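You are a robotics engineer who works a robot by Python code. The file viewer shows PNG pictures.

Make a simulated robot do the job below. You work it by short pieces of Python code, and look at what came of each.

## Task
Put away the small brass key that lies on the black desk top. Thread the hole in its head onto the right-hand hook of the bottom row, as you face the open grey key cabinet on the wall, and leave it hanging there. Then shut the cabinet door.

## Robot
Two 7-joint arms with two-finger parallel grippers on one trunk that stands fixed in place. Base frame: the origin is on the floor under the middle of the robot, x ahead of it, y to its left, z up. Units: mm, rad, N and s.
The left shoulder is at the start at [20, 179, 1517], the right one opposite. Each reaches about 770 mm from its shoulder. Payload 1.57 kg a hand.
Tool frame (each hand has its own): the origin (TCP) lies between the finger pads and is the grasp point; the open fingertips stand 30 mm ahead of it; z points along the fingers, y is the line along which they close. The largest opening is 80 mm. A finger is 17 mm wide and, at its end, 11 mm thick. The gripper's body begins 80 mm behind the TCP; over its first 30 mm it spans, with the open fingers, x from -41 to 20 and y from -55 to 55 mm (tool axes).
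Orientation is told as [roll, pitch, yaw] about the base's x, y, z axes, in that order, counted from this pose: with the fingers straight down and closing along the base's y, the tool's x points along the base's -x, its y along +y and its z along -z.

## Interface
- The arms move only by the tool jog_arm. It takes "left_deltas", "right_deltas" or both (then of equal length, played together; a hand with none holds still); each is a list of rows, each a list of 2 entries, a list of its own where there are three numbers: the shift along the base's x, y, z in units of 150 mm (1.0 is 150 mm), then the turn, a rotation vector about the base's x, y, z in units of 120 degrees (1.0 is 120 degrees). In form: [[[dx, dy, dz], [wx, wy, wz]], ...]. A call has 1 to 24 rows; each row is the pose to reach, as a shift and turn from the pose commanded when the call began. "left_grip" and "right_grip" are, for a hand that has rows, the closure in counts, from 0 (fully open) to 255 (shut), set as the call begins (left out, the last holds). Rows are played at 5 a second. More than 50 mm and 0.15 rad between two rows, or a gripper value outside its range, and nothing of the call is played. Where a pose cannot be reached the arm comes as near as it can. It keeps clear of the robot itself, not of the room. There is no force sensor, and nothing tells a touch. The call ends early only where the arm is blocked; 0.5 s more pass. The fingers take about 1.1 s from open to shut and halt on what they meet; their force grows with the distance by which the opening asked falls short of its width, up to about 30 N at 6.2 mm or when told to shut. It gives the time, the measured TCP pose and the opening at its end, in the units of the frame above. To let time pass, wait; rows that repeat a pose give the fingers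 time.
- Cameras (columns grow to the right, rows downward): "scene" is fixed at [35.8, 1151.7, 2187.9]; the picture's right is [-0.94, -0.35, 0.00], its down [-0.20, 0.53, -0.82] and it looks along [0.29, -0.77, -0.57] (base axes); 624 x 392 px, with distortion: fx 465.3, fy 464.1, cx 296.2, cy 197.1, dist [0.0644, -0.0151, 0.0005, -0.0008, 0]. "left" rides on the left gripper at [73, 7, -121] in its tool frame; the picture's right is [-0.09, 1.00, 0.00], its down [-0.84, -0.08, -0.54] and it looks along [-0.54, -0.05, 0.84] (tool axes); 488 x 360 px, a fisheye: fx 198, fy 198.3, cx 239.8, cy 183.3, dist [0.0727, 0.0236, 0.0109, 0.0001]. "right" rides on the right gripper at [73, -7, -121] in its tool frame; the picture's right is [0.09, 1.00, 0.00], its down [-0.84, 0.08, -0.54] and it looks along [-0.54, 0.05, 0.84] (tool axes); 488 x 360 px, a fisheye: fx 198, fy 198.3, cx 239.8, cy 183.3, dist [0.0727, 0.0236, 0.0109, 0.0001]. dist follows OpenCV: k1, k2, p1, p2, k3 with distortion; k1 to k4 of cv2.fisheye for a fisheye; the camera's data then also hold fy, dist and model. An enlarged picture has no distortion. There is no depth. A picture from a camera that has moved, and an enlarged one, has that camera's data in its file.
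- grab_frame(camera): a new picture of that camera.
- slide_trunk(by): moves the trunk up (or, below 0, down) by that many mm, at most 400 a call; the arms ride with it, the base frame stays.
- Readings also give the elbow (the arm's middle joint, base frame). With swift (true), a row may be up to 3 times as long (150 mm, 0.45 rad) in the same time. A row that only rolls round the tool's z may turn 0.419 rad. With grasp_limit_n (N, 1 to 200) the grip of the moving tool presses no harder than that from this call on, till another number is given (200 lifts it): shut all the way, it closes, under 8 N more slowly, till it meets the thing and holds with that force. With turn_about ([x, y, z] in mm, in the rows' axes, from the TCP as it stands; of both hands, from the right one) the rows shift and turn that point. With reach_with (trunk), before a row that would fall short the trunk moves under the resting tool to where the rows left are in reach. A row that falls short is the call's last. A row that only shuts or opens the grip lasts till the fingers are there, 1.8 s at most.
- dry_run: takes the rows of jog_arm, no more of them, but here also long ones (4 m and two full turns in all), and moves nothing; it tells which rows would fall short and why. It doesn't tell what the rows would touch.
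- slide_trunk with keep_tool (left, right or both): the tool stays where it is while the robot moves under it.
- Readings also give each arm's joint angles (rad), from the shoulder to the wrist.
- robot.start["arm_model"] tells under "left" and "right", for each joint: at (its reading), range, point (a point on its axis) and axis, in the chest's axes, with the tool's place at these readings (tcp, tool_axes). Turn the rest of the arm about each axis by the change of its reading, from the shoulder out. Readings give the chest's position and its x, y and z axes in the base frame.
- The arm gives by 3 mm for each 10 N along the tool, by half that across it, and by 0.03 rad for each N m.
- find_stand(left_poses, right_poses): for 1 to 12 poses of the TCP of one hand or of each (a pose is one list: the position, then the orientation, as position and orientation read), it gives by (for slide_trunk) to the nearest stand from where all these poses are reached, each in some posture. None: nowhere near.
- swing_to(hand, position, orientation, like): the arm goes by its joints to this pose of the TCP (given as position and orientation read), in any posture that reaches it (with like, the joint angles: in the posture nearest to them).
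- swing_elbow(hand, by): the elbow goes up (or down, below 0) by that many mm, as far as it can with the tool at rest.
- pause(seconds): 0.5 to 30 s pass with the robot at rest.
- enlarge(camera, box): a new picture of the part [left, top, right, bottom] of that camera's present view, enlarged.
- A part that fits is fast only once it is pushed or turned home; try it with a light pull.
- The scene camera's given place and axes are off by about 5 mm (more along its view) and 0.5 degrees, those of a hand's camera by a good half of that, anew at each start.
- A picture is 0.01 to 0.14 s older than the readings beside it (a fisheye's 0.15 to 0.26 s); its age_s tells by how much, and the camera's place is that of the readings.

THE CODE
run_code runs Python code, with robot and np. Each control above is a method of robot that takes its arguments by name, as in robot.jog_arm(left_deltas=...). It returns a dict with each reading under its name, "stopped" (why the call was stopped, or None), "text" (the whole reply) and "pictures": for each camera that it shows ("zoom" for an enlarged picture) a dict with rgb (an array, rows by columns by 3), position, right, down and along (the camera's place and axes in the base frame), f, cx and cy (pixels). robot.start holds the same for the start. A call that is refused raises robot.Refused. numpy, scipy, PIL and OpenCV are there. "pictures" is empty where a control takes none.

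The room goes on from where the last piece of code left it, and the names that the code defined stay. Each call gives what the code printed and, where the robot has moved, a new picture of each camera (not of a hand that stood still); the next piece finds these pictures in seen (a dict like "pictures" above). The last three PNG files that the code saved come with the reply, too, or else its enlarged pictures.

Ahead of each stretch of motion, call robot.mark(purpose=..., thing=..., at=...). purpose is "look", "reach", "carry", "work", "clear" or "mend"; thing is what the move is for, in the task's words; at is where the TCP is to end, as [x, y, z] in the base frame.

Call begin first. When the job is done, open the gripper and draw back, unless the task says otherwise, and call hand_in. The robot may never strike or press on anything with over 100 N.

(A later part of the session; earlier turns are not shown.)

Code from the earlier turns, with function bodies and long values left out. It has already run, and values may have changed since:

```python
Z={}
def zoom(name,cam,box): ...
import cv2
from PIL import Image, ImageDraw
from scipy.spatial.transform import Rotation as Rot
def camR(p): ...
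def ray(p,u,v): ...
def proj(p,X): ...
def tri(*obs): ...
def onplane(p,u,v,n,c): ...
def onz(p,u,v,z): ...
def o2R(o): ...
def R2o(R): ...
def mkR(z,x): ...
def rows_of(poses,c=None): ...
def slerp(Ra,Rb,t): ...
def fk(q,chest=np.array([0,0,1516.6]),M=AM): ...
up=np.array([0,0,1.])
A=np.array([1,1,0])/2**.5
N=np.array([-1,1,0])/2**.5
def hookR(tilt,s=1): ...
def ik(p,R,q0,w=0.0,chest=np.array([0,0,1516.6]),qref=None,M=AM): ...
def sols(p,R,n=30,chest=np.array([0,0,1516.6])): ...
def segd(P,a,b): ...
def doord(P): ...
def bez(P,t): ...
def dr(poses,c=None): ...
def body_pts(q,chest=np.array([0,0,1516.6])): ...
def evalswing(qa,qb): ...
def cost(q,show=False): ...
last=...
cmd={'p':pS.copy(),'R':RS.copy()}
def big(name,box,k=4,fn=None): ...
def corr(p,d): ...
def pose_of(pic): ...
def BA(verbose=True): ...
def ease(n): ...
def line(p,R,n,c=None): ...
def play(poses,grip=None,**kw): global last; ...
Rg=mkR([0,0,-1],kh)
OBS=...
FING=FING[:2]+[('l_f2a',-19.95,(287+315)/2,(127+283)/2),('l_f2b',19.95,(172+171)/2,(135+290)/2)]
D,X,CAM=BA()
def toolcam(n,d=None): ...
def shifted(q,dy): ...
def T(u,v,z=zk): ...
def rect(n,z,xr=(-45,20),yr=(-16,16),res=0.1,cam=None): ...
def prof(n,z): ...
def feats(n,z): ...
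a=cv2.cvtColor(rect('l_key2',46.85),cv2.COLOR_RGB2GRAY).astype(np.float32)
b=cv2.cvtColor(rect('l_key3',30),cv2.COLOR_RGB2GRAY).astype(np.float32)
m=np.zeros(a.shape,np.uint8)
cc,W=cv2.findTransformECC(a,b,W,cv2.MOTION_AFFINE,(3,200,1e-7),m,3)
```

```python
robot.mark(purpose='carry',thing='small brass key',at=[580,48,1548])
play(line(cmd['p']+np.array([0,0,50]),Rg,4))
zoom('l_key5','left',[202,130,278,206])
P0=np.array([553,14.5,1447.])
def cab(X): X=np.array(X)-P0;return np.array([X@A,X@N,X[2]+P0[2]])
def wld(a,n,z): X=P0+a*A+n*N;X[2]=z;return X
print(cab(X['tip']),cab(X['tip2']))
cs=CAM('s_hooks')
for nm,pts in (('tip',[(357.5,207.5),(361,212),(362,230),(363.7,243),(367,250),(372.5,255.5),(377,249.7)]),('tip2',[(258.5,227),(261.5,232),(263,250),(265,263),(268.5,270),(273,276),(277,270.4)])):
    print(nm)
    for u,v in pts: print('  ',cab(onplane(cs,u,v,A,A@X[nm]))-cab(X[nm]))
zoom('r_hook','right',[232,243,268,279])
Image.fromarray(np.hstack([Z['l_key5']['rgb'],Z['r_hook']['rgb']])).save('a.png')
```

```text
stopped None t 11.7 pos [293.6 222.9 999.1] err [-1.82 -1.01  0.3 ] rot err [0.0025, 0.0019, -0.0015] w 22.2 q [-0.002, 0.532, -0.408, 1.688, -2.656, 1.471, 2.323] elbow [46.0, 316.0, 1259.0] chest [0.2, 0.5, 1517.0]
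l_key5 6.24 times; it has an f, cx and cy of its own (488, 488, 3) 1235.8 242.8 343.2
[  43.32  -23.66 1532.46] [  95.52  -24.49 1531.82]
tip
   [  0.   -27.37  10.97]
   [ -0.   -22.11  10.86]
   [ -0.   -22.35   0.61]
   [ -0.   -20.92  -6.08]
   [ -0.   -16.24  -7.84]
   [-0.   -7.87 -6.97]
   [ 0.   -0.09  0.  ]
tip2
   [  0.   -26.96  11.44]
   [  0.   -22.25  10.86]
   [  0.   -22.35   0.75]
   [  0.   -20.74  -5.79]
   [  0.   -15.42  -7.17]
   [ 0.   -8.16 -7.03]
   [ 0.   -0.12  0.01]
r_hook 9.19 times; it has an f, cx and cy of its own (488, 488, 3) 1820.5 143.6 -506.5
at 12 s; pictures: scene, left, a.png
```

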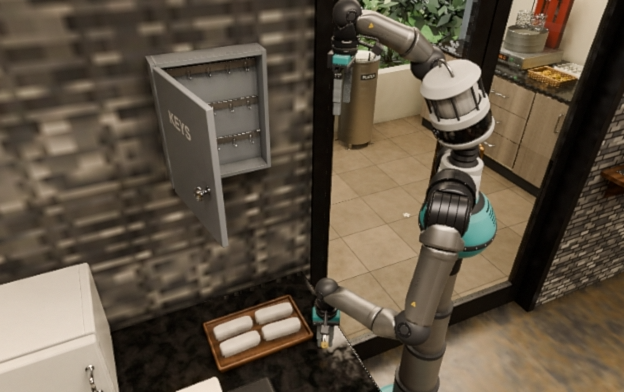

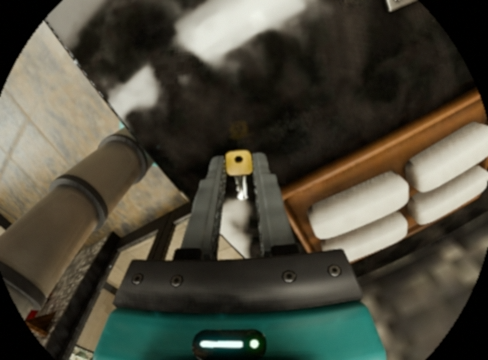

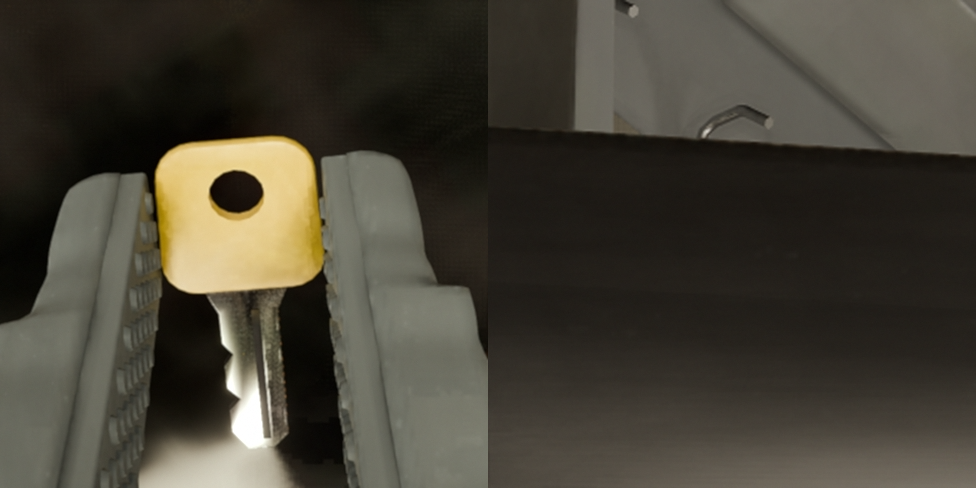

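```python
big('r_hook',(190,80,310,150),7,'a.png')
cr=corr(Z['r_hook'],D['r'])
t2=onplane(cr,281,122.5,A,A@X['tip2']);print(cab(t2))
for u,v in ((281,122.5),(267,116),(253,110.5),(243,112.5),(234,117),(224,124),(218,131),(215,138)): print(cab(onplane(cr,u,v,A,A@X['tip2']))-cab(t2))
```

```text
[  95.52  -23.58 1533.15]
[0. 0. 0.]
[ 0.   -4.09 -3.99]
[ 0.   -8.28 -7.76]
[ -0.   -11.43  -8.74]
[  0.   -14.33  -8.82]
[ -0.   -17.59  -8.32]
[  0.   -19.59  -7.18]
[  0.   -20.63  -5.58]
at 12 s; pictures: a.png
```

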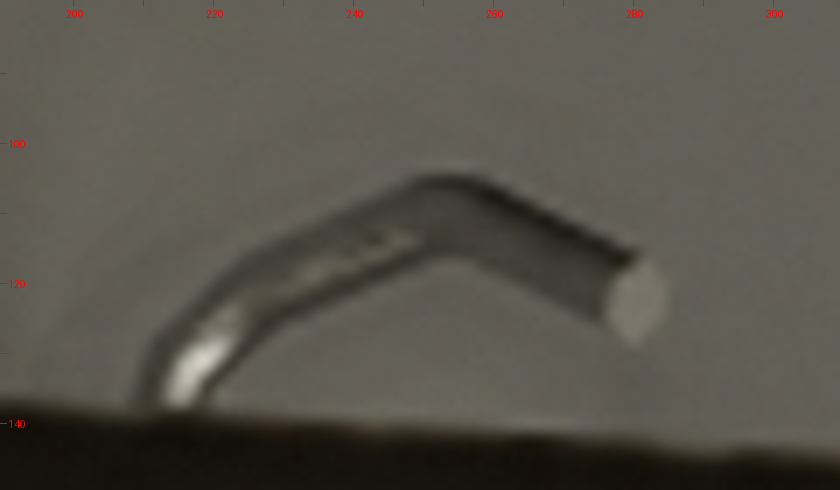

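```python
for n,pts in (('l_f2a',((165,160),(135,265),(100,337),(42,355),(0,465))),('l_f2b',((292,150),(332,270),(360,320),(414,328),(487,465)))):
    print(n,[(onplane(toolcam(n),u,v,[1,0,0],6.9)-[0,np.sign(1 if n[-1]=='b' else -1)*19.95,33]).round(1).tolist() for u,v in pts])
hole_t=onplane(toolcam('l_key5'),236.3,194.8,[0,0,1],30.7)+[0,0,1.2];print(hole_t)
def HR(tilt,yaw):
    t=np.radians(tilt);y=np.radians(yaw);h=-N*np.cos(y)-A*np.sin(y);return mkR(h*np.cos(t)-up*np.sin(t),up)
def keypose(a,n,z,tilt,yaw):
    R=HR(tilt,yaw);return wld(a,n,z)-R@hole_t,R
p1,R1=keypose(80,65,1505,5,8)
Pc=[cmd['p'].copy(),cmd['p']+[0,0,200],p1-60*R1[:,2]-[0,0,150],p1]
def carry(n): return [(bez(Pc,t),slerp(cmd['R'],R1,t)) for t in ease(n)]
tt=np.linspace(0,1,25)[1:];tt=0.7*tt+0.3*(3*tt**2-2*tt**3)
poses=[(bez(Pc,t),slerp(cmd['R'],R1,t)) for t in tt]
pp=[(cmd['p'],cmd['R'])]+poses
print('max step',max(np.linalg.norm(pp[i+1][0]-pp[i][0]) for i in range(24)),max(Rot.from_matrix(pp[i+1][1]@pp[i][1].T).magnitude() for i in range(24)))
q=np.array(last['left_joint angles'])
for p,R in poses:
    q,e=ik(p,R,q,w=0.5);_,_,L=body_pts(q)
    print(cab(p).round(),R[:,2],q,'door %.0f'%min(doord(x)-r for x,r in L),'front %.0f'%min(cab(x)[1]-r for x,r in L))
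print(dr(poses)['text'])
p2,R2=keypose(43,-35,1524,15,8);p3,R3=keypose(43,-10,1546,30,8)
print(dr(poses[1::2]+[(p3,R3),(p2,R2)])['text'])
```

```text
l_f2a [[6.9, -11.0, -5.9], [6.9, -10.1, -25.2], [6.9, -10.7, -36.1], [6.9, -14.7, -38.0], [6.9, -14.3, -52.1]]
l_f2b [[6.9, 10.5, -6.4], [6.9, 10.2, -28.6], [6.9, 10.9, -36.5], [6.9, 14.5, -38.2], [6.9, 15.5, -56.0]]
[ 3.06 -0.02 31.9 ]
max step 29.462363661961145 0.1396369964568184
[ -34.  330. 1017.] [ 0.05  0.03 -1.  ] [-0.02  0.57 -0.42  1.79 -2.69  1.49  2.32] door 310 front 268
[ -33.  328. 1037.] [ 0.12  0.05 -0.99] [-0.05  0.61 -0.43  1.9  -2.72  1.5   2.31] door 309 front 267
[ -30.  325. 1058.] [ 0.18  0.07 -0.98] [-0.06  0.65 -0.44  1.99 -2.76  1.5   2.29] door 308 front 265
[ -27.  321. 1080.] [ 0.26  0.09 -0.96] [-0.07  0.69 -0.45  2.09 -2.8   1.51  2.26] door 309 front 263
[ -23.  315. 1103.] [ 0.33  0.1  -0.94] [-0.07  0.73 -0.46  2.17 -2.84  1.5   2.23] door 298 front 260
[ -18.  308. 1126.] [ 0.41  0.11 -0.91] [-0.04  0.79 -0.5   2.24 -2.86  1.49  2.21] door 282 front 256
[ -12.  299. 1150.] [ 0.49  0.1  -0.87] [ 0.07  0.93 -0.65  2.3  -2.86  1.44  2.28] door 266 front 244
[  -5.  288. 1175.] [ 0.56  0.08 -0.82] [ 0.41  1.11 -1.03  2.35 -2.86  1.35  2.44] door 250 front 231
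[   3.  277. 1199.] [ 0.63  0.06 -0.77] [ 0.98  1.19 -1.62  2.39 -2.86  1.26  2.58] door 231 front 217
[  11.  264. 1224.] [ 0.7   0.03 -0.71] [ 0.41  1.15 -0.91  2.41 -2.86  1.27  2.21] door 212 front 202
[  19.  250. 1248.] [ 0.76 -0.02 -0.65] [ 0.01  0.9  -0.35  2.42 -2.86  1.28  1.73] door 199 front 189
[  28.  236. 1272.] [ 0.8  -0.07 -0.59] [-0.06  0.62 -0.13  2.42 -2.86  1.28  1.32] door 191 front 174
[  37.  221. 1296.] [ 0.84 -0.13 -0.53] [-0.02  0.67 -0.13  2.4  -2.81  1.2   1.24] door 182 front 159
[  46.  206. 1320.] [ 0.87 -0.19 -0.46] [ 0.04  0.72 -0.14  2.37 -2.73  1.1   1.15] door 172 front 145
[  54.  191. 1342.] [ 0.88 -0.26 -0.4 ] [ 0.1   0.78 -0.15  2.33 -2.64  0.99  1.05] door 165 front 132
[  61.  177. 1364.] [ 0.88 -0.33 -0.34] [ 0.18  0.83 -0.18  2.27 -2.54  0.89  0.94] door 158 front 120
[  67.  163. 1385.] [ 0.87 -0.41 -0.29] [ 0.26  0.89 -0.22  2.21 -2.42  0.78  0.81] door 153 front 109
[  73.  150. 1406.] [ 0.85 -0.48 -0.24] [ 0.36  0.93 -0.28  2.13 -2.28  0.68  0.65] door 140 front 99
[  77.  138. 1425.] [ 0.82 -0.54 -0.2 ] [ 0.47  0.96 -0.35  2.06 -2.1   0.61  0.44] door 125 front 91
[  81.  127. 1443.] [ 0.78 -0.6  -0.16] [ 0.56  0.95 -0.39  1.98 -1.89  0.58  0.18] door 113 front 83
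[  83.  118. 1461.] [ 0.74 -0.66 -0.14] [ 0.63  0.91 -0.39  1.89 -1.69  0.62 -0.08] door 104 front 77
[  84.  109. 1477.] [ 0.69 -0.71 -0.11] [ 0.69  0.86 -0.37  1.81 -1.56  0.69 -0.3 ] door 97 front 73
[  85.  103. 1491.] [ 0.65 -0.76 -0.1 ] [ 0.75  0.81 -0.36  1.74 -1.46  0.77 -0.47] door 86 front 62
[  84.   97. 1505.] [ 0.6  -0.8  -0.09] [ 0.81  0.76 -0.35  1.66 -1.39  0.85 -0.61] door 74 front 54
left hand would fall short: row 9, 10, 11, 12, 13 (row 9: joint 5 at its end (1 is at the shoulder); short by 8.0 mm and 0.052 rad; another posture of the arm reaches the last pose; with reach_with the robot looks for a place from which the rows are in reach)
left hand would fall short: row 5, 6, 7 (row 5: joint 5 at its end (1 is at the shoulder); short by 37.0 mm and 0.192 rad; another posture of the arm reaches the last pose; with reach_with the robot looks for a place from which the rows are in reach)
at 12 s; pictures: scene
```

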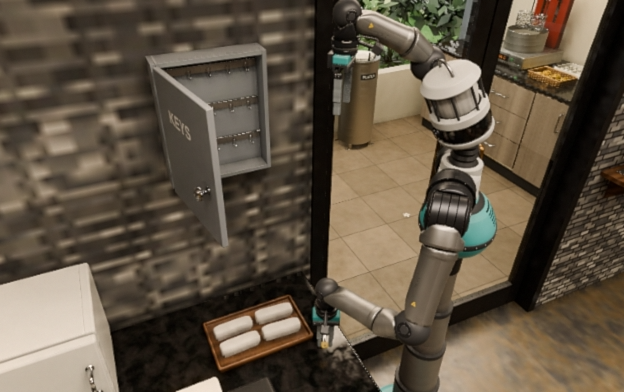

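```python
qa=np.array(last['left_joint angles']);qa,e=ik(cmd['p'],cmd['R'],qa,w=0.5)
qb,e=ik(p1,R1,np.array([0.85,0.65,-0.4,1.66,-1.6,0.95,-0.4]),w=0.5);print(qb,e)
qm=(qa+qb)/2+np.array([-0.15,0.05,0,0.75,0.1,0.15,0])
poses=[]
for t in tt:
    q=bez([qa,qm,qb],t);p,R,L=body_pts(q);poses.append((p,R))
    print(cab(p).round(),R[:,2],q,'door %.0f'%min(doord(x)-r for x,r in L),'front %.0f'%min(cab(x)[1]-r for x,r in L))
poses[-1]=(p1,R1)
pp=[(cmd['p'],cmd['R'])]+poses
print('max step',max(np.linalg.norm(pp[i+1][0]-pp[i][0]) for i in range(24)),max(Rot.from_matrix(pp[i+1][1]@pp[i][1].T).magnitude() for i in range(24)))
print(dr(poses)['text'])
print(dr(poses[1::2]+[(p3,R3),(p2,R2)])['text'])
```

```text
[ 0.77  0.69 -0.25  1.66 -1.47  0.94 -0.59] 0.000590816716971928
[ -34.  312. 1015.] [ 0.04 -0.05 -1.  ] [ 0.02  0.54 -0.4   1.73 -2.61  1.46  2.23] door 301 front 253
[ -34.  293. 1032.] [ 0.08 -0.11 -0.99] [ 0.04  0.55 -0.4   1.77 -2.57  1.46  2.13] door 290 front 238
[ -35.  274. 1052.] [ 0.13 -0.16 -0.98] [ 0.05  0.56 -0.39  1.82 -2.52  1.45  2.03] door 279 front 223
[ -37.  255. 1073.] [ 0.17 -0.22 -0.96] [ 0.08  0.57 -0.38  1.86 -2.47  1.43  1.92] door 268 front 202
[ -39.  238. 1095.] [ 0.2  -0.28 -0.94] [ 0.1   0.57 -0.38  1.9  -2.41  1.42  1.8 ] door 258 front 181
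[ -41.  222. 1118.] [ 0.24 -0.34 -0.91] [ 0.12  0.58 -0.37  1.94 -2.36  1.41  1.67] door 248 front 161
[ -43.  207. 1142.] [ 0.27 -0.4  -0.88] [ 0.15  0.59 -0.36  1.97 -2.3   1.39  1.55] door 239 front 144
[ -46.  193. 1165.] [ 0.29 -0.45 -0.84] [ 0.18  0.6  -0.36  2.   -2.24  1.37  1.41] door 231 front 130
[ -47.  181. 1189.] [ 0.32 -0.5  -0.8 ] [ 0.21  0.61 -0.35  2.02 -2.19  1.35  1.28] door 223 front 118
[ -48.  169. 1212.] [ 0.34 -0.55 -0.76] [ 0.24  0.62 -0.34  2.04 -2.13  1.33  1.14] door 215 front 108
[ -48.  159. 1235.] [ 0.35 -0.6  -0.72] [ 0.28  0.63 -0.34  2.05 -2.07  1.3   1.  ] door 207 front 101
[ -47.  150. 1258.] [ 0.37 -0.64 -0.68] [ 0.31  0.64 -0.33  2.05 -2.01  1.28  0.86] door 199 front 95
[ -44.  141. 1281.] [ 0.38 -0.67 -0.63] [ 0.35  0.64 -0.32  2.04 -1.96  1.25  0.73] door 191 front 91
[ -40.  133. 1303.] [ 0.4  -0.71 -0.58] [ 0.39  0.65 -0.31  2.03 -1.9   1.23  0.59] door 183 front 87
[ -34.  126. 1325.] [ 0.41 -0.74 -0.54] [ 0.43  0.66 -0.31  2.02 -1.85  1.2   0.45] door 174 front 84
[ -26.  119. 1346.] [ 0.43 -0.76 -0.49] [ 0.47  0.66 -0.3   1.99 -1.8   1.17  0.31] door 165 front 81
[ -16.  113. 1368.] [ 0.44 -0.78 -0.44] [ 0.51  0.67 -0.29  1.96 -1.75  1.14  0.18] door 155 front 78
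[  -5.  108. 1389.] [ 0.46 -0.8  -0.39] [ 0.55  0.67 -0.28  1.93 -1.7   1.11  0.06] door 144 front 72
[   8.  104. 1410.] [ 0.48 -0.81 -0.33] [ 0.59  0.68 -0.28  1.89 -1.65  1.08 -0.07] door 132 front 65
[  22.  100. 1431.] [ 0.51 -0.81 -0.28] [ 0.63  0.68 -0.27  1.85 -1.61  1.05 -0.19] door 121 front 59
[  37.   98. 1451.] [ 0.53 -0.82 -0.23] [ 0.67  0.68 -0.26  1.8  -1.57  1.02 -0.3 ] door 109 front 55
[  53.   97. 1470.] [ 0.55 -0.81 -0.18] [ 0.71  0.68 -0.26  1.76 -1.54  0.99 -0.4 ] door 97 front 53
[  69.   96. 1488.] [ 0.58 -0.81 -0.13] [ 0.74  0.69 -0.25  1.71 -1.5   0.96 -0.5 ] door 85 front 53
[  84.   97. 1505.] [ 0.6  -0.8  -0.09] [ 0.77  0.69 -0.25  1.66 -1.47  0.94 -0.59] door 74 front 54
max step 28.230144150334503 0.1675068500969653
every row is in reach
every row is in reach
at 12 s; pictures: scene
```

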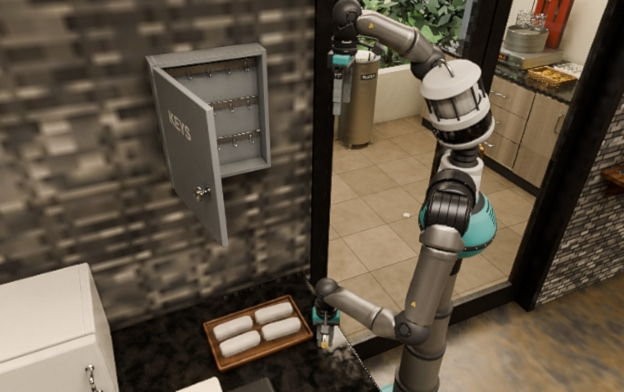

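```python
ts=np.linspace(0,1,400);FK=[fk(bez([qa,qm,qb],t))[:2] for t in ts]
s=np.r_[0,np.cumsum([Rot.from_matrix(FK[i+1][1]@FK[i][1].T).magnitude() for i in range(399)])];print(s[-1])
w=np.ones(24);w[0]=0.8;w[-1]=0.7;w[-2]=0.9;u=np.cumsum(w)/w.sum()
poses=[fk(bez([qa,qm,qb],np.interp(x*s[-1],s,ts)))[:2] for x in u];poses[-1]=(p1,R1)
pp=[(cmd['p'],cmd['R'])]+poses
ms=max(Rot.from_matrix(pp[i+1][1]@pp[i][1].T).magnitude() for i in range(24));print(ms,max(np.linalg.norm(pp[i+1][0]-pp[i][0]) for i in range(24)))
t_=dr(poses)['text'];print(t_)
if ms<0.15 and 'every row' in t_:
    robot.mark(purpose='carry',thing='small brass key',at=[580,50,1548])
    play(poses)
```

```text
3.2925556901039346
0.1406966625871443 34.83658609102843
every row is in reach
stopped None t 17.0 pos [ 544.7  143.9 1506.3] err [0.4  1.29 1.57] rot err [0.0029, -0.0014, 0.0033] w 22.2 q [0.764, 0.66, -0.209, 1.665, -1.504, 0.974, -0.588] elbow [201.4, 351.7, 1366.6] chest [0.2, 0.5, 1516.9]
at 17 s; pictures: scene, left
```

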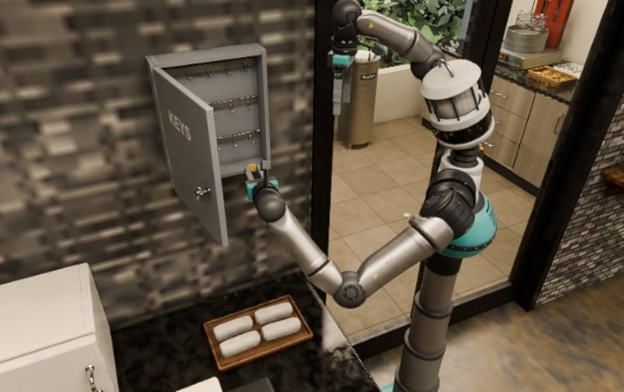

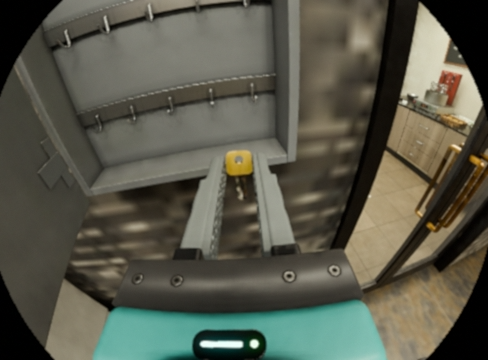

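```python
zoom('l_h1','left',[198,58,280,122])
zoom('l_c1','left',[240,110,310,180])
zoom('l_key6','left',[202,130,278,206])
zoom('l_h1b','left',[85,75,185,150])
zoom('l_d1','left',[0,90,130,260])
zoom('s_k1','scene',[205,120,295,190])
Image.fromarray(np.hstack([Z['l_h1']['rgb'],Z['l_c1']['rgb']])).save('a.png')
Image.fromarray(np.hstack([Z['l_key6']['rgb'],Z['l_h1b']['rgb'],Z['l_d1']['rgb']])).save('b.png')
Image.fromarray(Z['s_k1']['rgb']).save('c.png')
```

```text
l_h1 5.28 times; it has an f, cx and cy of its own (488, 488, 3) 1046.4 248.9 782.2
l_c1 6.49 times; it has an f, cx and cy of its own (488, 488, 3) 1284.5 -0.9 509.3
l_key6 6.24 times; it has an f, cx and cy of its own (488, 488, 3) 1235.8 242.8 343.2
l_h1b 3.43 times; it has an f, cx and cy of its own (488, 488, 3) 679.4 681.3 540.5
l_d1 0.89 times; it has an f, cx and cy of its own (488, 488, 3) 177.0 379.5 379.5
s_k1 5.54 times; it has an f, cx and cy of its own (388, 624, 3) 2579.6 567.1 427.9
at 17 s; pictures: a.png, b.png, c.png
```

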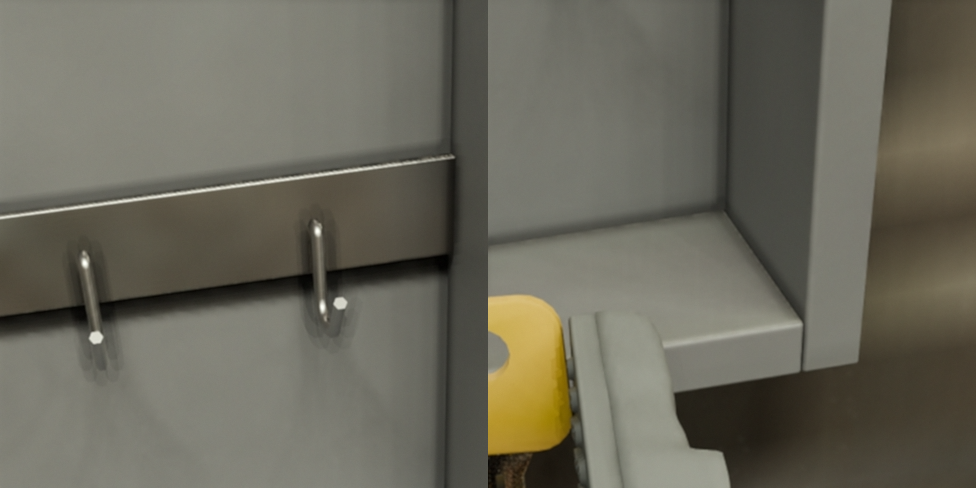

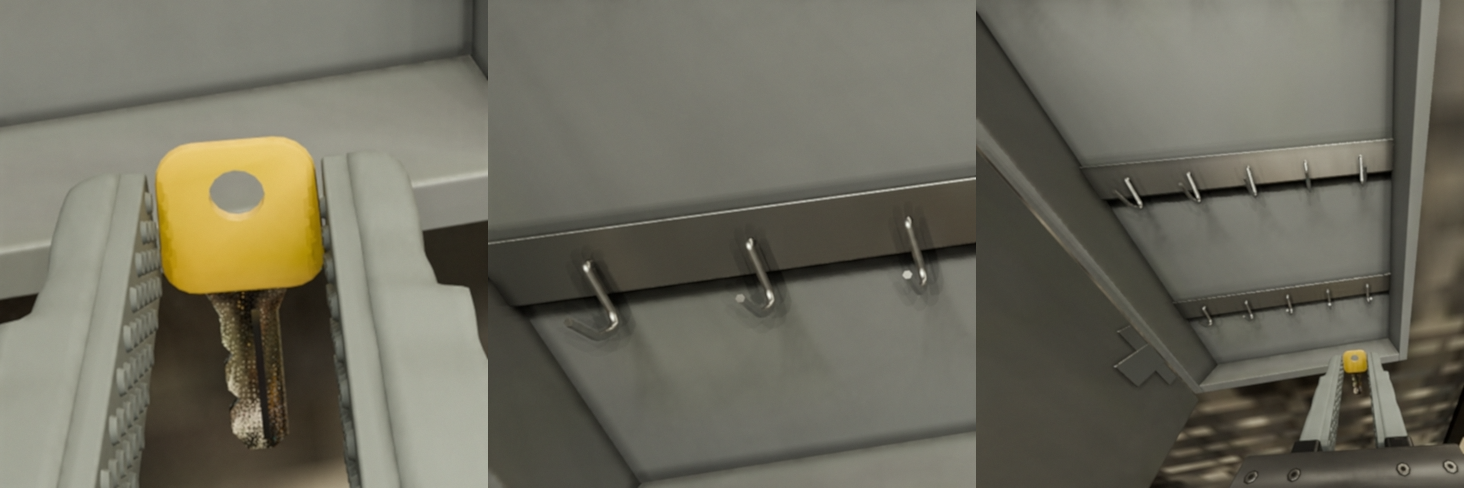

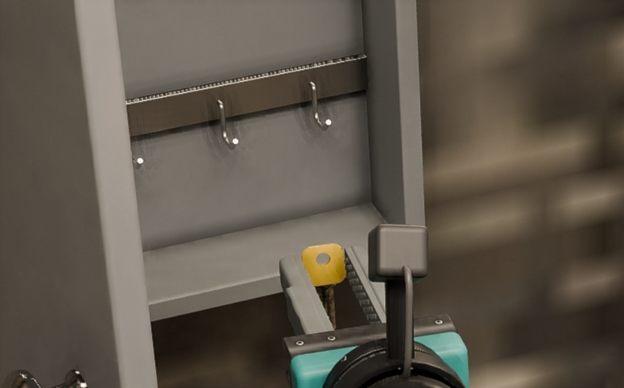

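```python
def blob(n,u,v,r=9,frac=0.6):
    g=Z[n]['rgb'].astype(float).mean(2);u0,v0=int(round(u)),int(round(v));w=g[v0-r:v0+r+1,u0-r:u0+r+1];b=np.median(w);m=w>b+frac*(w.max()-b)
    k,lab=cv2.connectedComponents(m.astype(np.uint8));l=lab[r,r] or lab.flat[np.argmax(w)];yy,xx=np.nonzero(lab==l);return round(xx.mean()+u0-r,2),round(yy.mean()+v0-r,2)
for a in (('l_h1',340,303),('l_h1',96,338),('l_h1b',419,275),('s_hooks',377,250),('s_hooks',277,270),('s_hooks',174,292)): print(a,blob(*a))
OBS+=[('tip','l_h1',*blob('l_h1',340,303),.7),('tip2','l_h1',*blob('l_h1',96,338),.7),('tip3','l_h1b',*blob('l_h1b',419,275,6),.7),('tip3','s_hooks',*blob('s_hooks',174,292,6),.7),
('BRF','l_c1',371,362,1.5),('IBB','l_c1',235,211,2),('IBB','s_hooks',424,338,1.5),('IFB','l_c1',314,323,1.5),('IFB','s_k1',386,225,50),('IFB','s_cabbot',405,87,1.5),('rail','l_h1',454,156,1.5),('rail','s_hooks',418,179.5,1.5)]
pk,Rk=pose_of(Z['l_h1']);print(pk,last['left_position'],cmd['p'])
FING=[(a,b,c_,d_) for a,b,c_,d_ in FING]
D,X,CAM=BA()
for k in ('tip','tip2','tip3','BRF','IBB','IFB','rail'): print(k,cab(X[k]))
print(X['tip3']-X['tip'],np.degrees(np.arctan2(*(X['tip3']-X['tip'])[1::-1])))
print('key by scene',proj(corr(Z['s_k1'],D['s']),pk+Rk@(hole_t-[0,0,1.2])))
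```

```text
('l_h1', 340, 303) (np.float64(340.01), np.float64(302.81))
('l_h1', 96, 338) (np.float64(95.67), np.float64(337.22))
('l_h1b', 419, 275) (np.float64(418.84), np.float64(274.27))
('s_hooks', 377, 250) (np.float64(376.91), np.float64(249.91))
('s_hooks', 277, 270) (np.float64(277.0), np.float64(270.17))
('s_hooks', 174, 292) (np.float64(174.09), np.float64(291.22))
[ 544.76  144.09 1505.91] [544.7, 143.9, 1506.3] [ 544.3   142.61 1504.73]
cost 12.307666262609217
s [3.13 3.6  6.47] [ 0.33 -0.35 -0.12]
l [ 1.05 -2.29 -0.39] [ 0.23 -0.38  0.01]
r [-0.74  1.58 -2.32] [-0.1  -0.14 -0.22]
BRF [ 554.19   14.01 1449.63] [1.06 1.67 1.36]
IBB [ 596.95   -8.06 1464.63] [ 5.62 10.49  5.86]
IFB [ 560.15   28.79 1464.62] [40.12 88.16 55.66]
TRF [ 555.86   12.29 1807.84] [2.57 3.78 1.08]
door [ 498.22  397.84 1450.12] [1.55 1.1  2.09]
gr [308.99 189.35 921.28] [0.66 1.45 2.52]
hole [294.65 227.65 922.02] [0.55 1.12 2.75]
ktip [308.77 187.23 921.22] [0.67 1.45 2.56]
n1 [300.41 202.09 920.18] [0.61 1.37 2.67]
n2 [303.45 194.92 920.45] [0.62 1.41 2.57]
rail [ 597.92  -13.06 1554.32] [1.66 2.82 0.93]
tip [ 601.95   29.16 1533.72] [1.22 1.56 0.83]
tip2 [ 639.35   65.94 1533.62] [1.46 1.38 0.82]
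tip3 [ 676.44  103.25 1533.81] [1.35 1.02 0.78]
[] [-0.17 -0.47 -0.39  0.38  0.97 -0.83 -0.83  0.45  0.2   0.42  0.51  0.43  0.15  0.76]
tip [  44.98  -24.25 1533.72]
tip2 [  97.44  -24.69 1533.62]
tip3 [ 150.04  -24.54 1533.81]
BRF [   0.49   -1.19 1449.63]
IBB [  15.12  -47.02 1464.63]
IFB [  15.16    5.05 1464.62]
rail [  12.28  -51.25 1554.32]
[74.49 74.08  0.09] 44.842223135431915
key by scene [[323.6  258.12]]
at 17 s; pictures: none, as the robot has not moved
```

```python
axis=(N+up)/2**.5
off=np.array([0.3,0.6,1.1])
RT=HR(30,6)
h0=cmd['p']+cmd['R']@hole_t;h1=X['tip']+20*axis-off
Ph=[h0,h0*0.3+0.7*(h1+30*axis),h1]
poses=[]
for t in ease(9):
    R=slerp(cmd['R'],RT,t);poses.append((bez(Ph,t)-R@hole_t,R))
t_=dr(poses)['text'];print(t_)
if 'every row' in t_:
    robot.mark(purpose='carry',thing='small brass key',at=[float(x) for x in X['tip']-12*axis-RT@hole_t])
    play(poses)
    zoom('l_h2','left',[202,115,278,191]);zoom('l_h2b','left',[140,110,230,200]);zoom('l_h2c','left',[240,130,320,260])
    Image.fromarray(np.hstack([Z['l_h2']['rgb'],Z['l_h2b']['rgb'],Z['l_h2c']['rgb']])).save('a.png')
    zoom('r_h2','right',[215,225,290,285]);zoom('s_h2','scene',[205,105,295,170])
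    Image.fromarray(Z['r_h2']['rgb']).save('b.png');Image.fromarray(Z['s_h2']['rgb']).save('c.png')
```

```text
every row is in reach
stopped None t 19.2 pos [ 572.5   61.  1560.1] err [-0.78 -0.21  0.04] rot err [-0.0017, -0.0039, 0.006] w 22.2 q [1.354, 0.487, -0.607, 1.417, -1.799, 1.325, -0.173] elbow [285.0, 300.0, 1481.2] chest [0.2, 0.7, 1516.9]
l_h2 6.16 times; it has an f, cx and cy of its own (488, 488, 3) 1219.7 242.5 439.0
l_h2b 4.83 times; it has an f, cx and cy of its own (488, 488, 3) 956.5 535.3 396.9
l_h2c 3.49 times; it has an f, cx and cy of its own (488, 488, 3) 691.0 91.3 197.4
r_h2 5.99 times; it has an f, cx and cy of its own (488, 488, 3) 1185.6 159.7 -214.1
s_h2 5.97 times; it has an f, cx and cy of its own (388, 624, 3) 2778.2 586.8 550.1
at 19 s; pictures: scene, left, a.png, b.png, c.png
```

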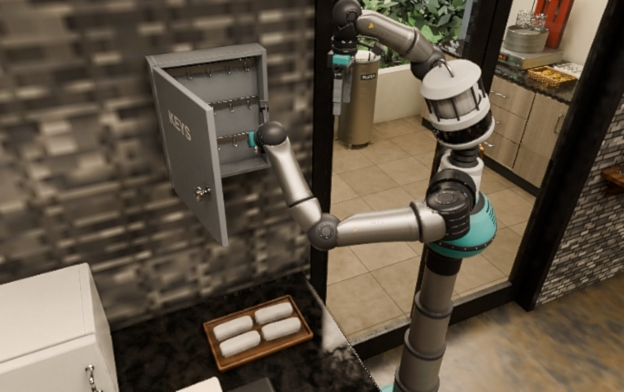

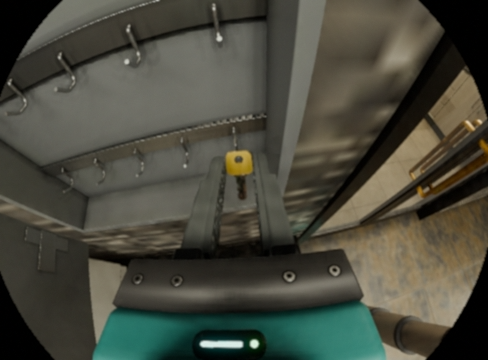

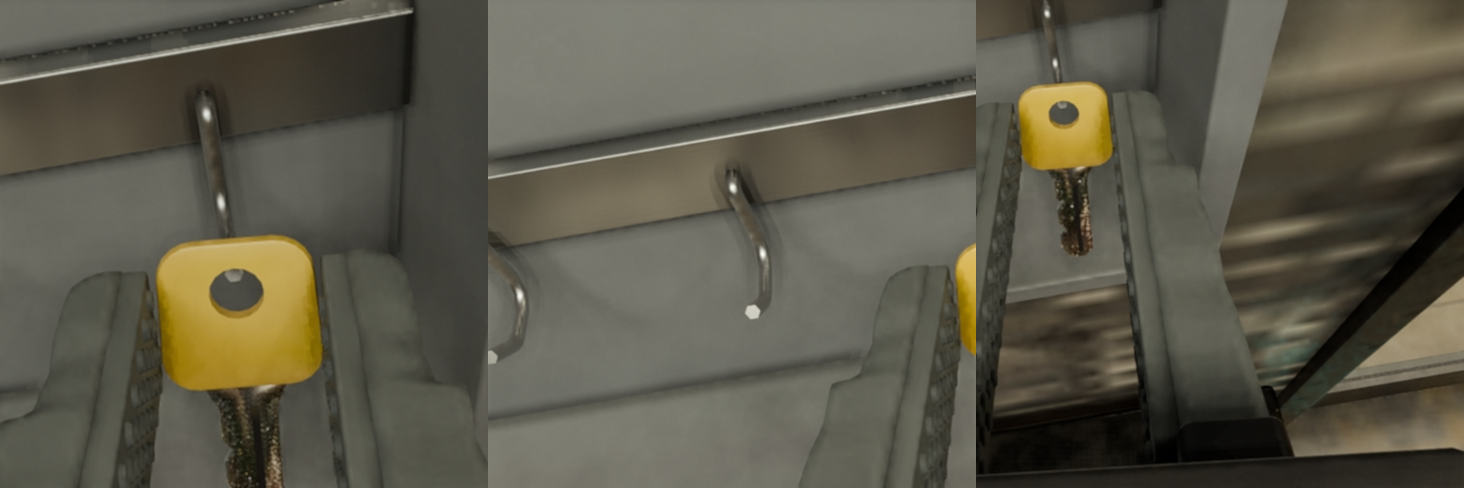

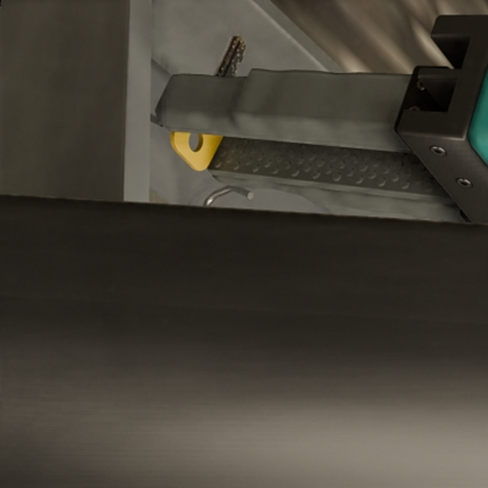

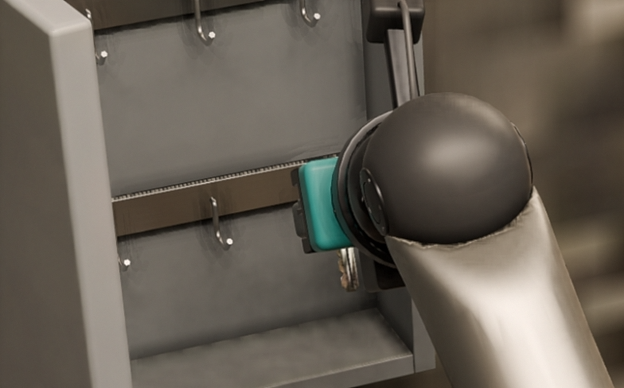

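```python
big('l_h2',(190,240,290,330),6,'a.png');big('r_h2',(150,100,270,210),5,'b.png')
print(blob('l_h2b',264,311),blob('r_hook',145,11,7,0.5))
OBS+=[('tip','l_h2',234,274,1),('tip2','l_h2b',*blob('l_h2b',264,311),.7),('rail','l_h2',412,10,2.5)]
D,X,CAM=BA(False)
for k in ('tip','tip2','tip3','BRF'): print(k,cab(X[k]))
c=CAM('l_h2');cr=corr(Z['r_h2'],D['r'])
H,e=tri((c,236.5,293.3),(cr,196,142));print('hole top by 2 cams',cab(H),e)
Tp,e=tri((c,234,274),(CAM('r_cab'),180,283));print('tip by 2 cams',cab(Tp),e)
tc=toolcam('l_h2');Rt=camR(c)@camR(tc).T;pt=c['position']-Rt@tc['position']
hole_t2=onplane(tc,236.5,293.3,[0,0,1],30.7);print(hole_t2,'hole by tool',cab(pt+Rt@hole_t2),'pt',pt,pose_of(Z['l_h2'])[0],'hole by cams in tool',Rt.T@(H-pt))
print(cab(Tp)-cab(H),cab(X['tip'])-cab(pt+Rt@hole_t2))
```

```text
(np.float64(264.26), np.float64(311.55)) (np.float64(145.2), np.float64(11.01))
code17:42: RuntimeWarning: invalid value encountered in sqrt
  s=least_squares(f,x0,x_scale=xs);D,E,X=unpack(s.x);sd=np.sqrt(np.diag(np.linalg.inv(s.jac.T@s.jac)));_,_,SD=unpack(sd)
tip [  44.45  -24.1  1533.64]
tip2 [  96.8   -24.57 1533.7 ]
tip3 [ 149.51  -24.44 1534.05]
BRF [   0.08   -1.58 1449.18]
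hole top by 2 cams [  44.62   -8.06 1551.73] [0.04, 0.04]
tip by 2 cams [  44.46  -24.   1533.82] [0.03, 0.03]
[ 2.92  0.14 30.7 ] hole by tool [  44.62  -10.04 1548.8 ] pt [ 573.99   60.8  1561.53] [ 573.73   60.72 1561.21] hole by cams in tool [ 4.49  0.33 27.54]
[ -0.16 -15.94 -17.91] [ -0.17 -14.06 -15.16]
at 19 s; pictures: a.png, b.png
```

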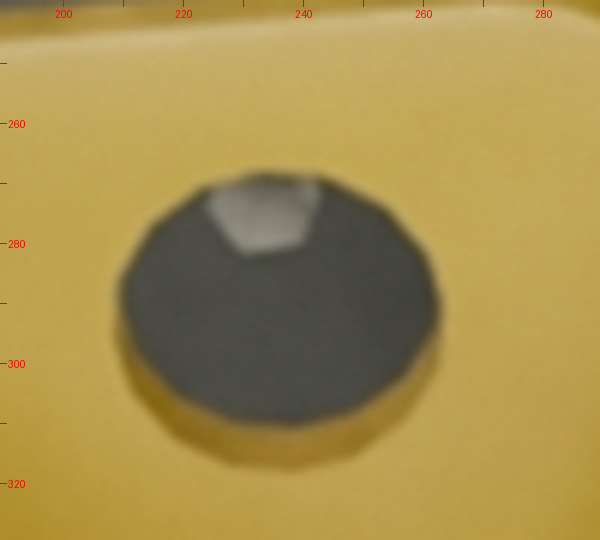

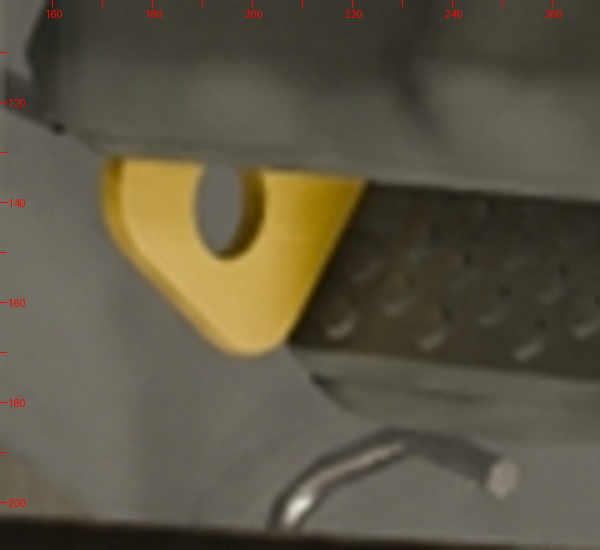

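```python
OBS=[o for o in OBS if not (o[0]=='tip' and o[1]=='l_h2') and o[0] not in('IFB','IBB')]+[('tip','l_h2',233.7,272.3,.7)]
OBS=[o for o in OBS if o[1]!='r_cab' or o[0]=='BRF']+[('tip','r_hook',145.2,11,.7),('tip2','r_hook',280.5,122.3,.7)]
D,X,CAM=BA(False)
print([Z[k]['position'] for k in ('r_cab','r_hook','r_h2')])
c=CAM('l_h2');cr=corr(Z['r_h2'],D['r']);d2=proj(cr,X['tip2'])[0]-[250,195];print('tip2 pred err',d2)
H,e=tri((c,236.2,293.2),(cr,195.4+d2[0],140.5+d2[1]));print('hole',cab(H),e,'tip',cab(X['tip']),'tip-hole',cab(X['tip'])-cab(H))
Rt=camR(c)@camR(toolcam('l_h2')).T;pt=c['position']-Rt@toolcam('l_h2')['position'];print(Rt.T@(H-pt))
H2=pt+Rt@onplane(toolcam('l_h2'),236.2,293.2,[0,0,1],30.7);print('by tool',cab(X['tip'])-cab(H2), proj(cr,H2)[0]-d2)
```

```text
[array([ 266.8,   -0.6, 1825.5]), array([ 266.9,   -0.6, 1825.5]), array([ 266.8,   -0.3, 1825.5])]
tip2 pred err [-1.7   0.25]
hole [  44.88   -9.42 1549.6 ] [0.07, 0.07] tip [  44.59  -24.36 1533.5 ] tip-hole [ -0.29 -14.94 -16.11]
[ 3.39  0.06 29.88]
by tool [ -0.28 -14.46 -15.28] [194.4  139.04]
at 19 s; pictures: none, as the robot has not moved
```

```python
def dcab(a,n,z): return a*A+n*N+z*up
play(line(cmd['p']+dcab(-0.2,-10.9,-12.3),RT,4))
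zoom('l_h3','left',[202,115,278,191]);zoom('r_h3','right',[225,230,275,280]);zoom('l_h3b','left',[140,110,230,200])
big('l_h3',(140,200,340,400),4,'a.png');Image.fromarray(np.hstack([Z['r_h3']['rgb'],Z['l_h3']['rgb'],Z['l_h3b']['rgb']])).save('b.png')
```

```text
stopped None t 20.3 pos [ 581.    53.6 1547. ] err [ 0.15  0.24 -0.76] rot err [-0.0017, -0.0039, 0.006] w 22.2 q [1.337, 0.468, -0.62, 1.396, -1.815, 1.293, -0.192] elbow [283.2, 298.1, 1477.7] chest [0.3, 0.5, 1516.9]
l_h3 6.16 times; it has an f, cx and cy of its own (488, 488, 3) 1219.7 242.5 439.0
r_h3 8.65 times; it has an f, cx and cy of its own (488, 488, 3) 1713.6 148.5 -410.1
l_h3b 4.83 times; it has an f, cx and cy of its own (488, 488, 3) 956.5 535.3 396.9
at 20 s; pictures: scene, left, a.png, b.png
```

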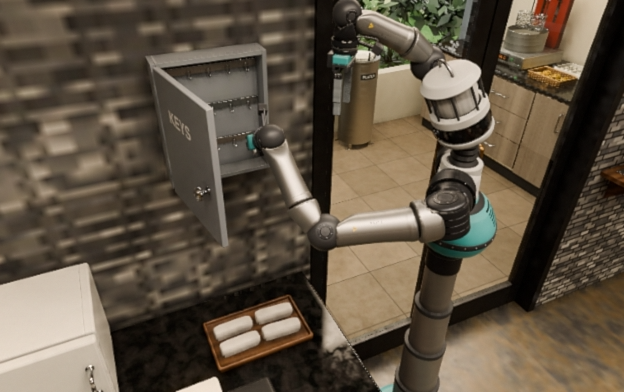

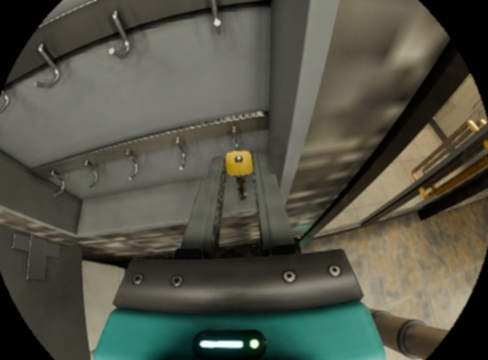

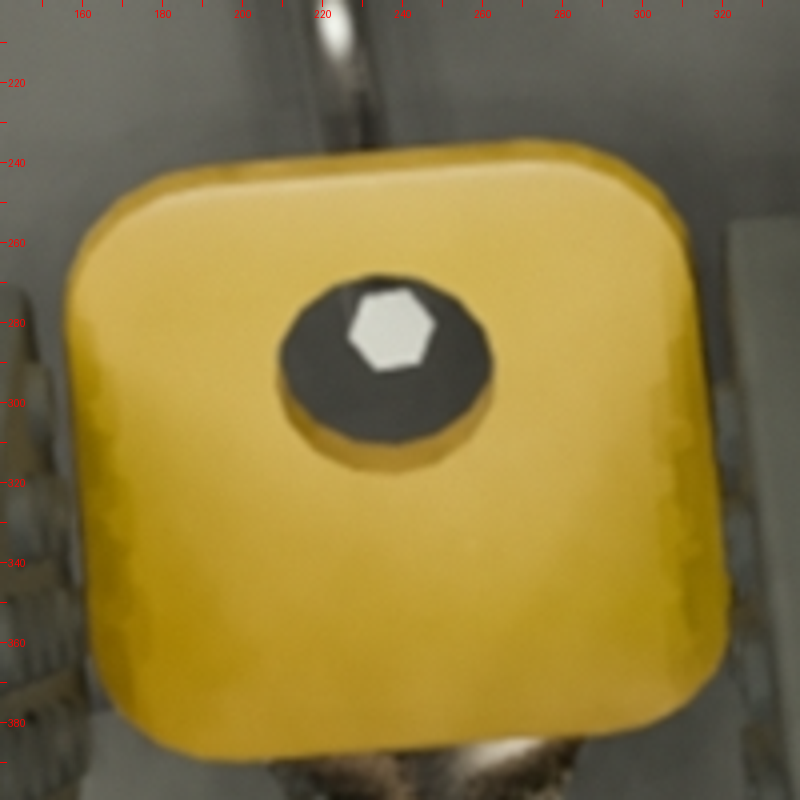

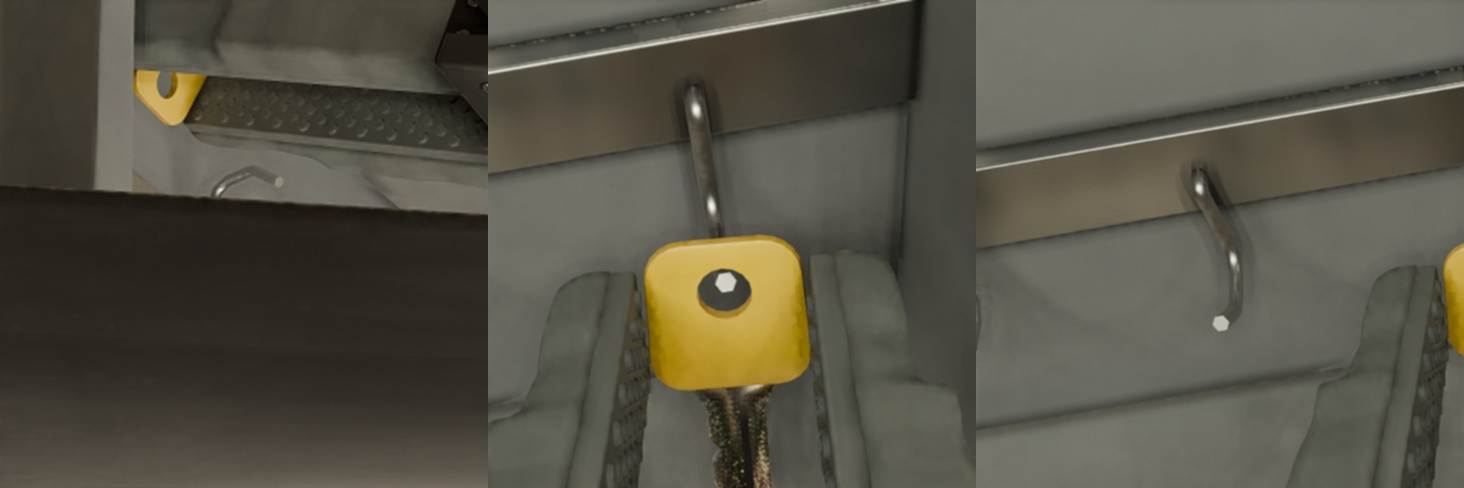

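```python
OBS+=[('tip','l_h3',237.3,281.7,.5),('tip2','l_h3b',*blob('l_h3b',245,323),.7)]
D,X,CAM=BA(False)
c=CAM('l_h3');tc=toolcam('l_h3');Rt=camR(c)@camR(tc).T;pt=c['position']-Rt@tc['position']
hole_t=onplane(tc,236.2,293.2,[0,0,1],30.3)+[0,0,1.2]
rel=cab(pt+Rt@hole_t)-cab(X['tip']);print('hole centre rel tip',rel,hole_t)
# work in commanded frame: where the tip is for the commanded hole point
tipc=cmd['p']+cmd['R']@hole_t-dcab(*rel)
way=[(1.3,1.3,30),(-1.2,-1.2,30),(-3.8,-3.8,30),(-6.2,-6.1,28),(-8.3,-7.8,24),(-10,-8.6,19.5),(-11.2,-9.0,16),(-11.8,-9.2,14)]
poses=[]
for n_,z_,tl in way:
    R=HR(tl,6);poses.append((tipc+dcab(0,n_,z_)-R@hole_t,R))
print(dr(poses)['text'])
```

```text
hole centre rel tip [0.39 3.08 2.64] [ 3.12  0.04 31.5 ]
every row is in reach
at 20 s; pictures: scene
```

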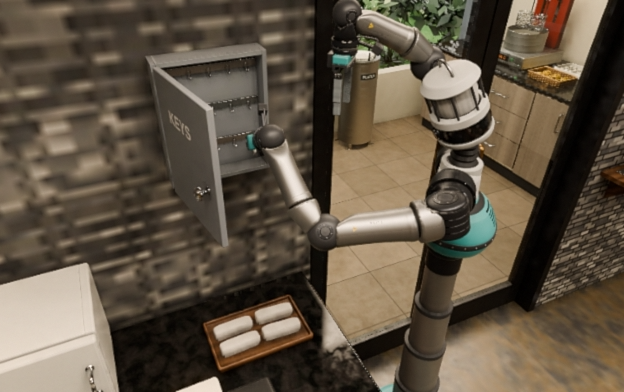

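```python
robot.mark(purpose='carry',thing='small brass key',at=[float(x) for x in poses[-1][0]])
play(poses)
zoom('l_h4','left',[202,115,278,191]);zoom('l_h4b','left',[140,110,230,200]);zoom('l_h4c','left',[225,130,315,260]);zoom('s_h4','scene',[205,105,295,170])
Image.fromarray(np.hstack([Z['l_h4']['rgb'],Z['l_h4b']['rgb'],Z['l_h4c']['rgb']])).save('a.png');Image.fromarray(Z['s_h4']['rgb']).save('b.png')
```

```text
stopped None t 22.3 pos [ 589.4   44.5 1528.4] err [-0.14  0.01  0.94] rot err [-0.0072, -0.0094, 0.0022] w 22.2 q [1.087, 0.469, -0.499, 1.517, -1.827, 0.993, -0.295] elbow [267.3, 300.3, 1412.4] chest [1.0, -0.6, 1515.3]
l_h4 6.16 times; it has an f, cx and cy of its own (488, 488, 3) 1219.7 242.5 439.0
l_h4b 4.83 times; it has an f, cx and cy of its own (488, 488, 3) 956.5 535.3 396.9
l_h4c 3.50 times; it has an f, cx and cy of its own (488, 488, 3) 693.9 128.5 197.5
s_h4 5.97 times; it has an f, cx and cy of its own (388, 624, 3) 2778.2 586.8 550.1
at 22 s; pictures: scene, left, a.png, b.png
```

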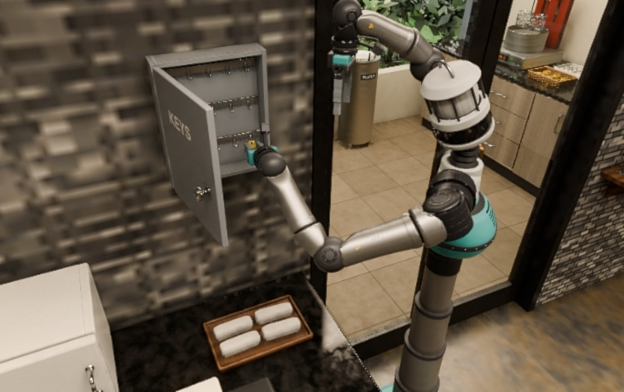

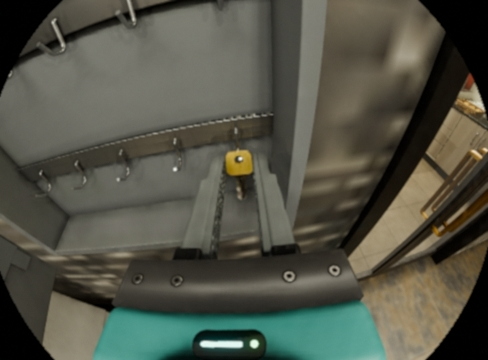

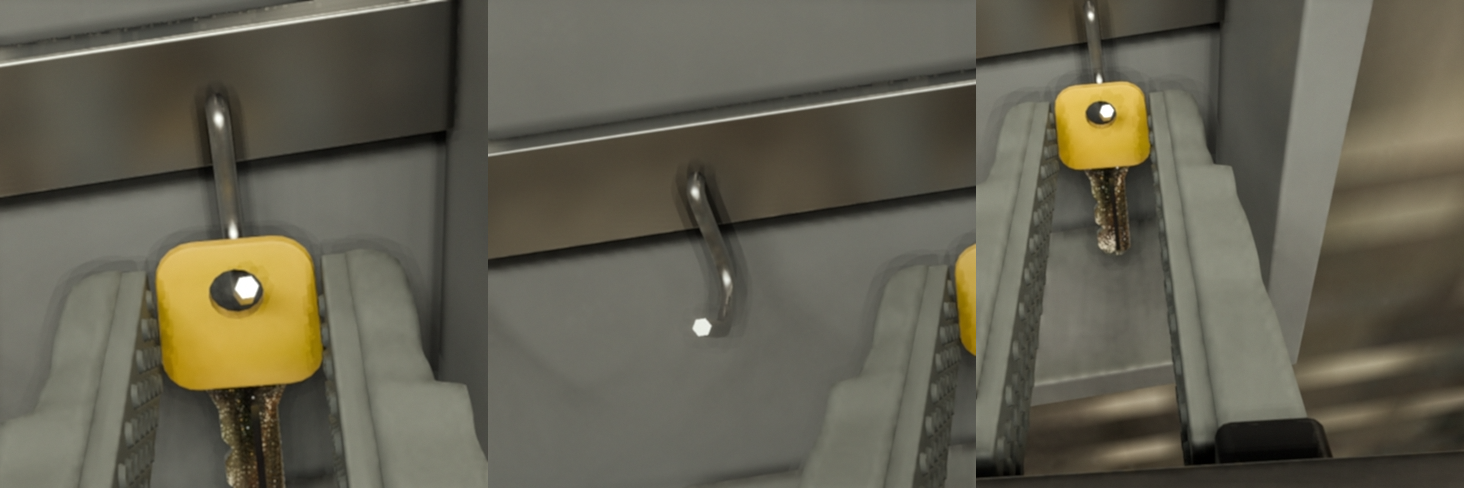

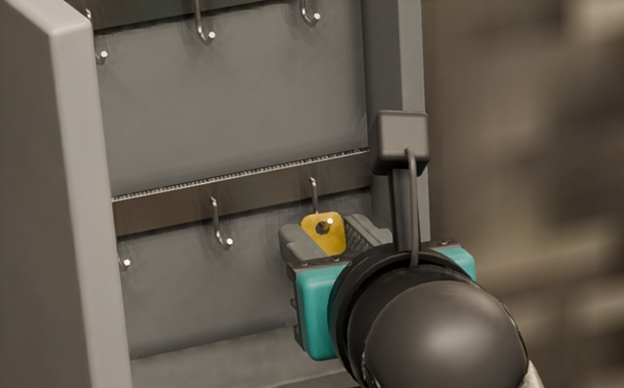

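```python
Rr=cmd['R'].copy();pr=cmd['p'].copy();back=-Rr[:,2]*0.5+N*0.5;back/=np.linalg.norm(back)
robot.mark(purpose='clear',thing='small brass key',at=[float(x) for x in pr+75*back])
poses=[(pr,Rr)]*3+[(pr+d*back,Rr) for d in (3,10,22,40,60,75)]
play(poses,grip=160)
zoom('l_h5','left',[195,85,285,175]);zoom('s_h5','scene',[205,115,295,180])
Image.fromarray(Z['l_h5']['rgb']).save('a.png');Image.fromarray(Z['s_h5']['rgb']).save('b.png')
```

```text
stopped None t 24.7 pos [ 538.    99.2 1535.8] err [-1.69 -0.57 -0.81] rot err [-0.0001, 0.0008, 0.0066] w 30.0 q [0.983, 0.663, -0.393, 1.747, -1.724, 1.058, -0.225] elbow [230.5, 351.0, 1406.0] chest [1.3, -0.4, 1515.2]
l_h5 4.98 times; it has an f, cx and cy of its own (488, 488, 3) 986.6 242.7 529.3
s_h5 5.97 times; it has an f, cx and cy of its own (388, 624, 3) 2778.2 586.8 490.3
at 25 s; pictures: scene, left, a.png, b.png
```

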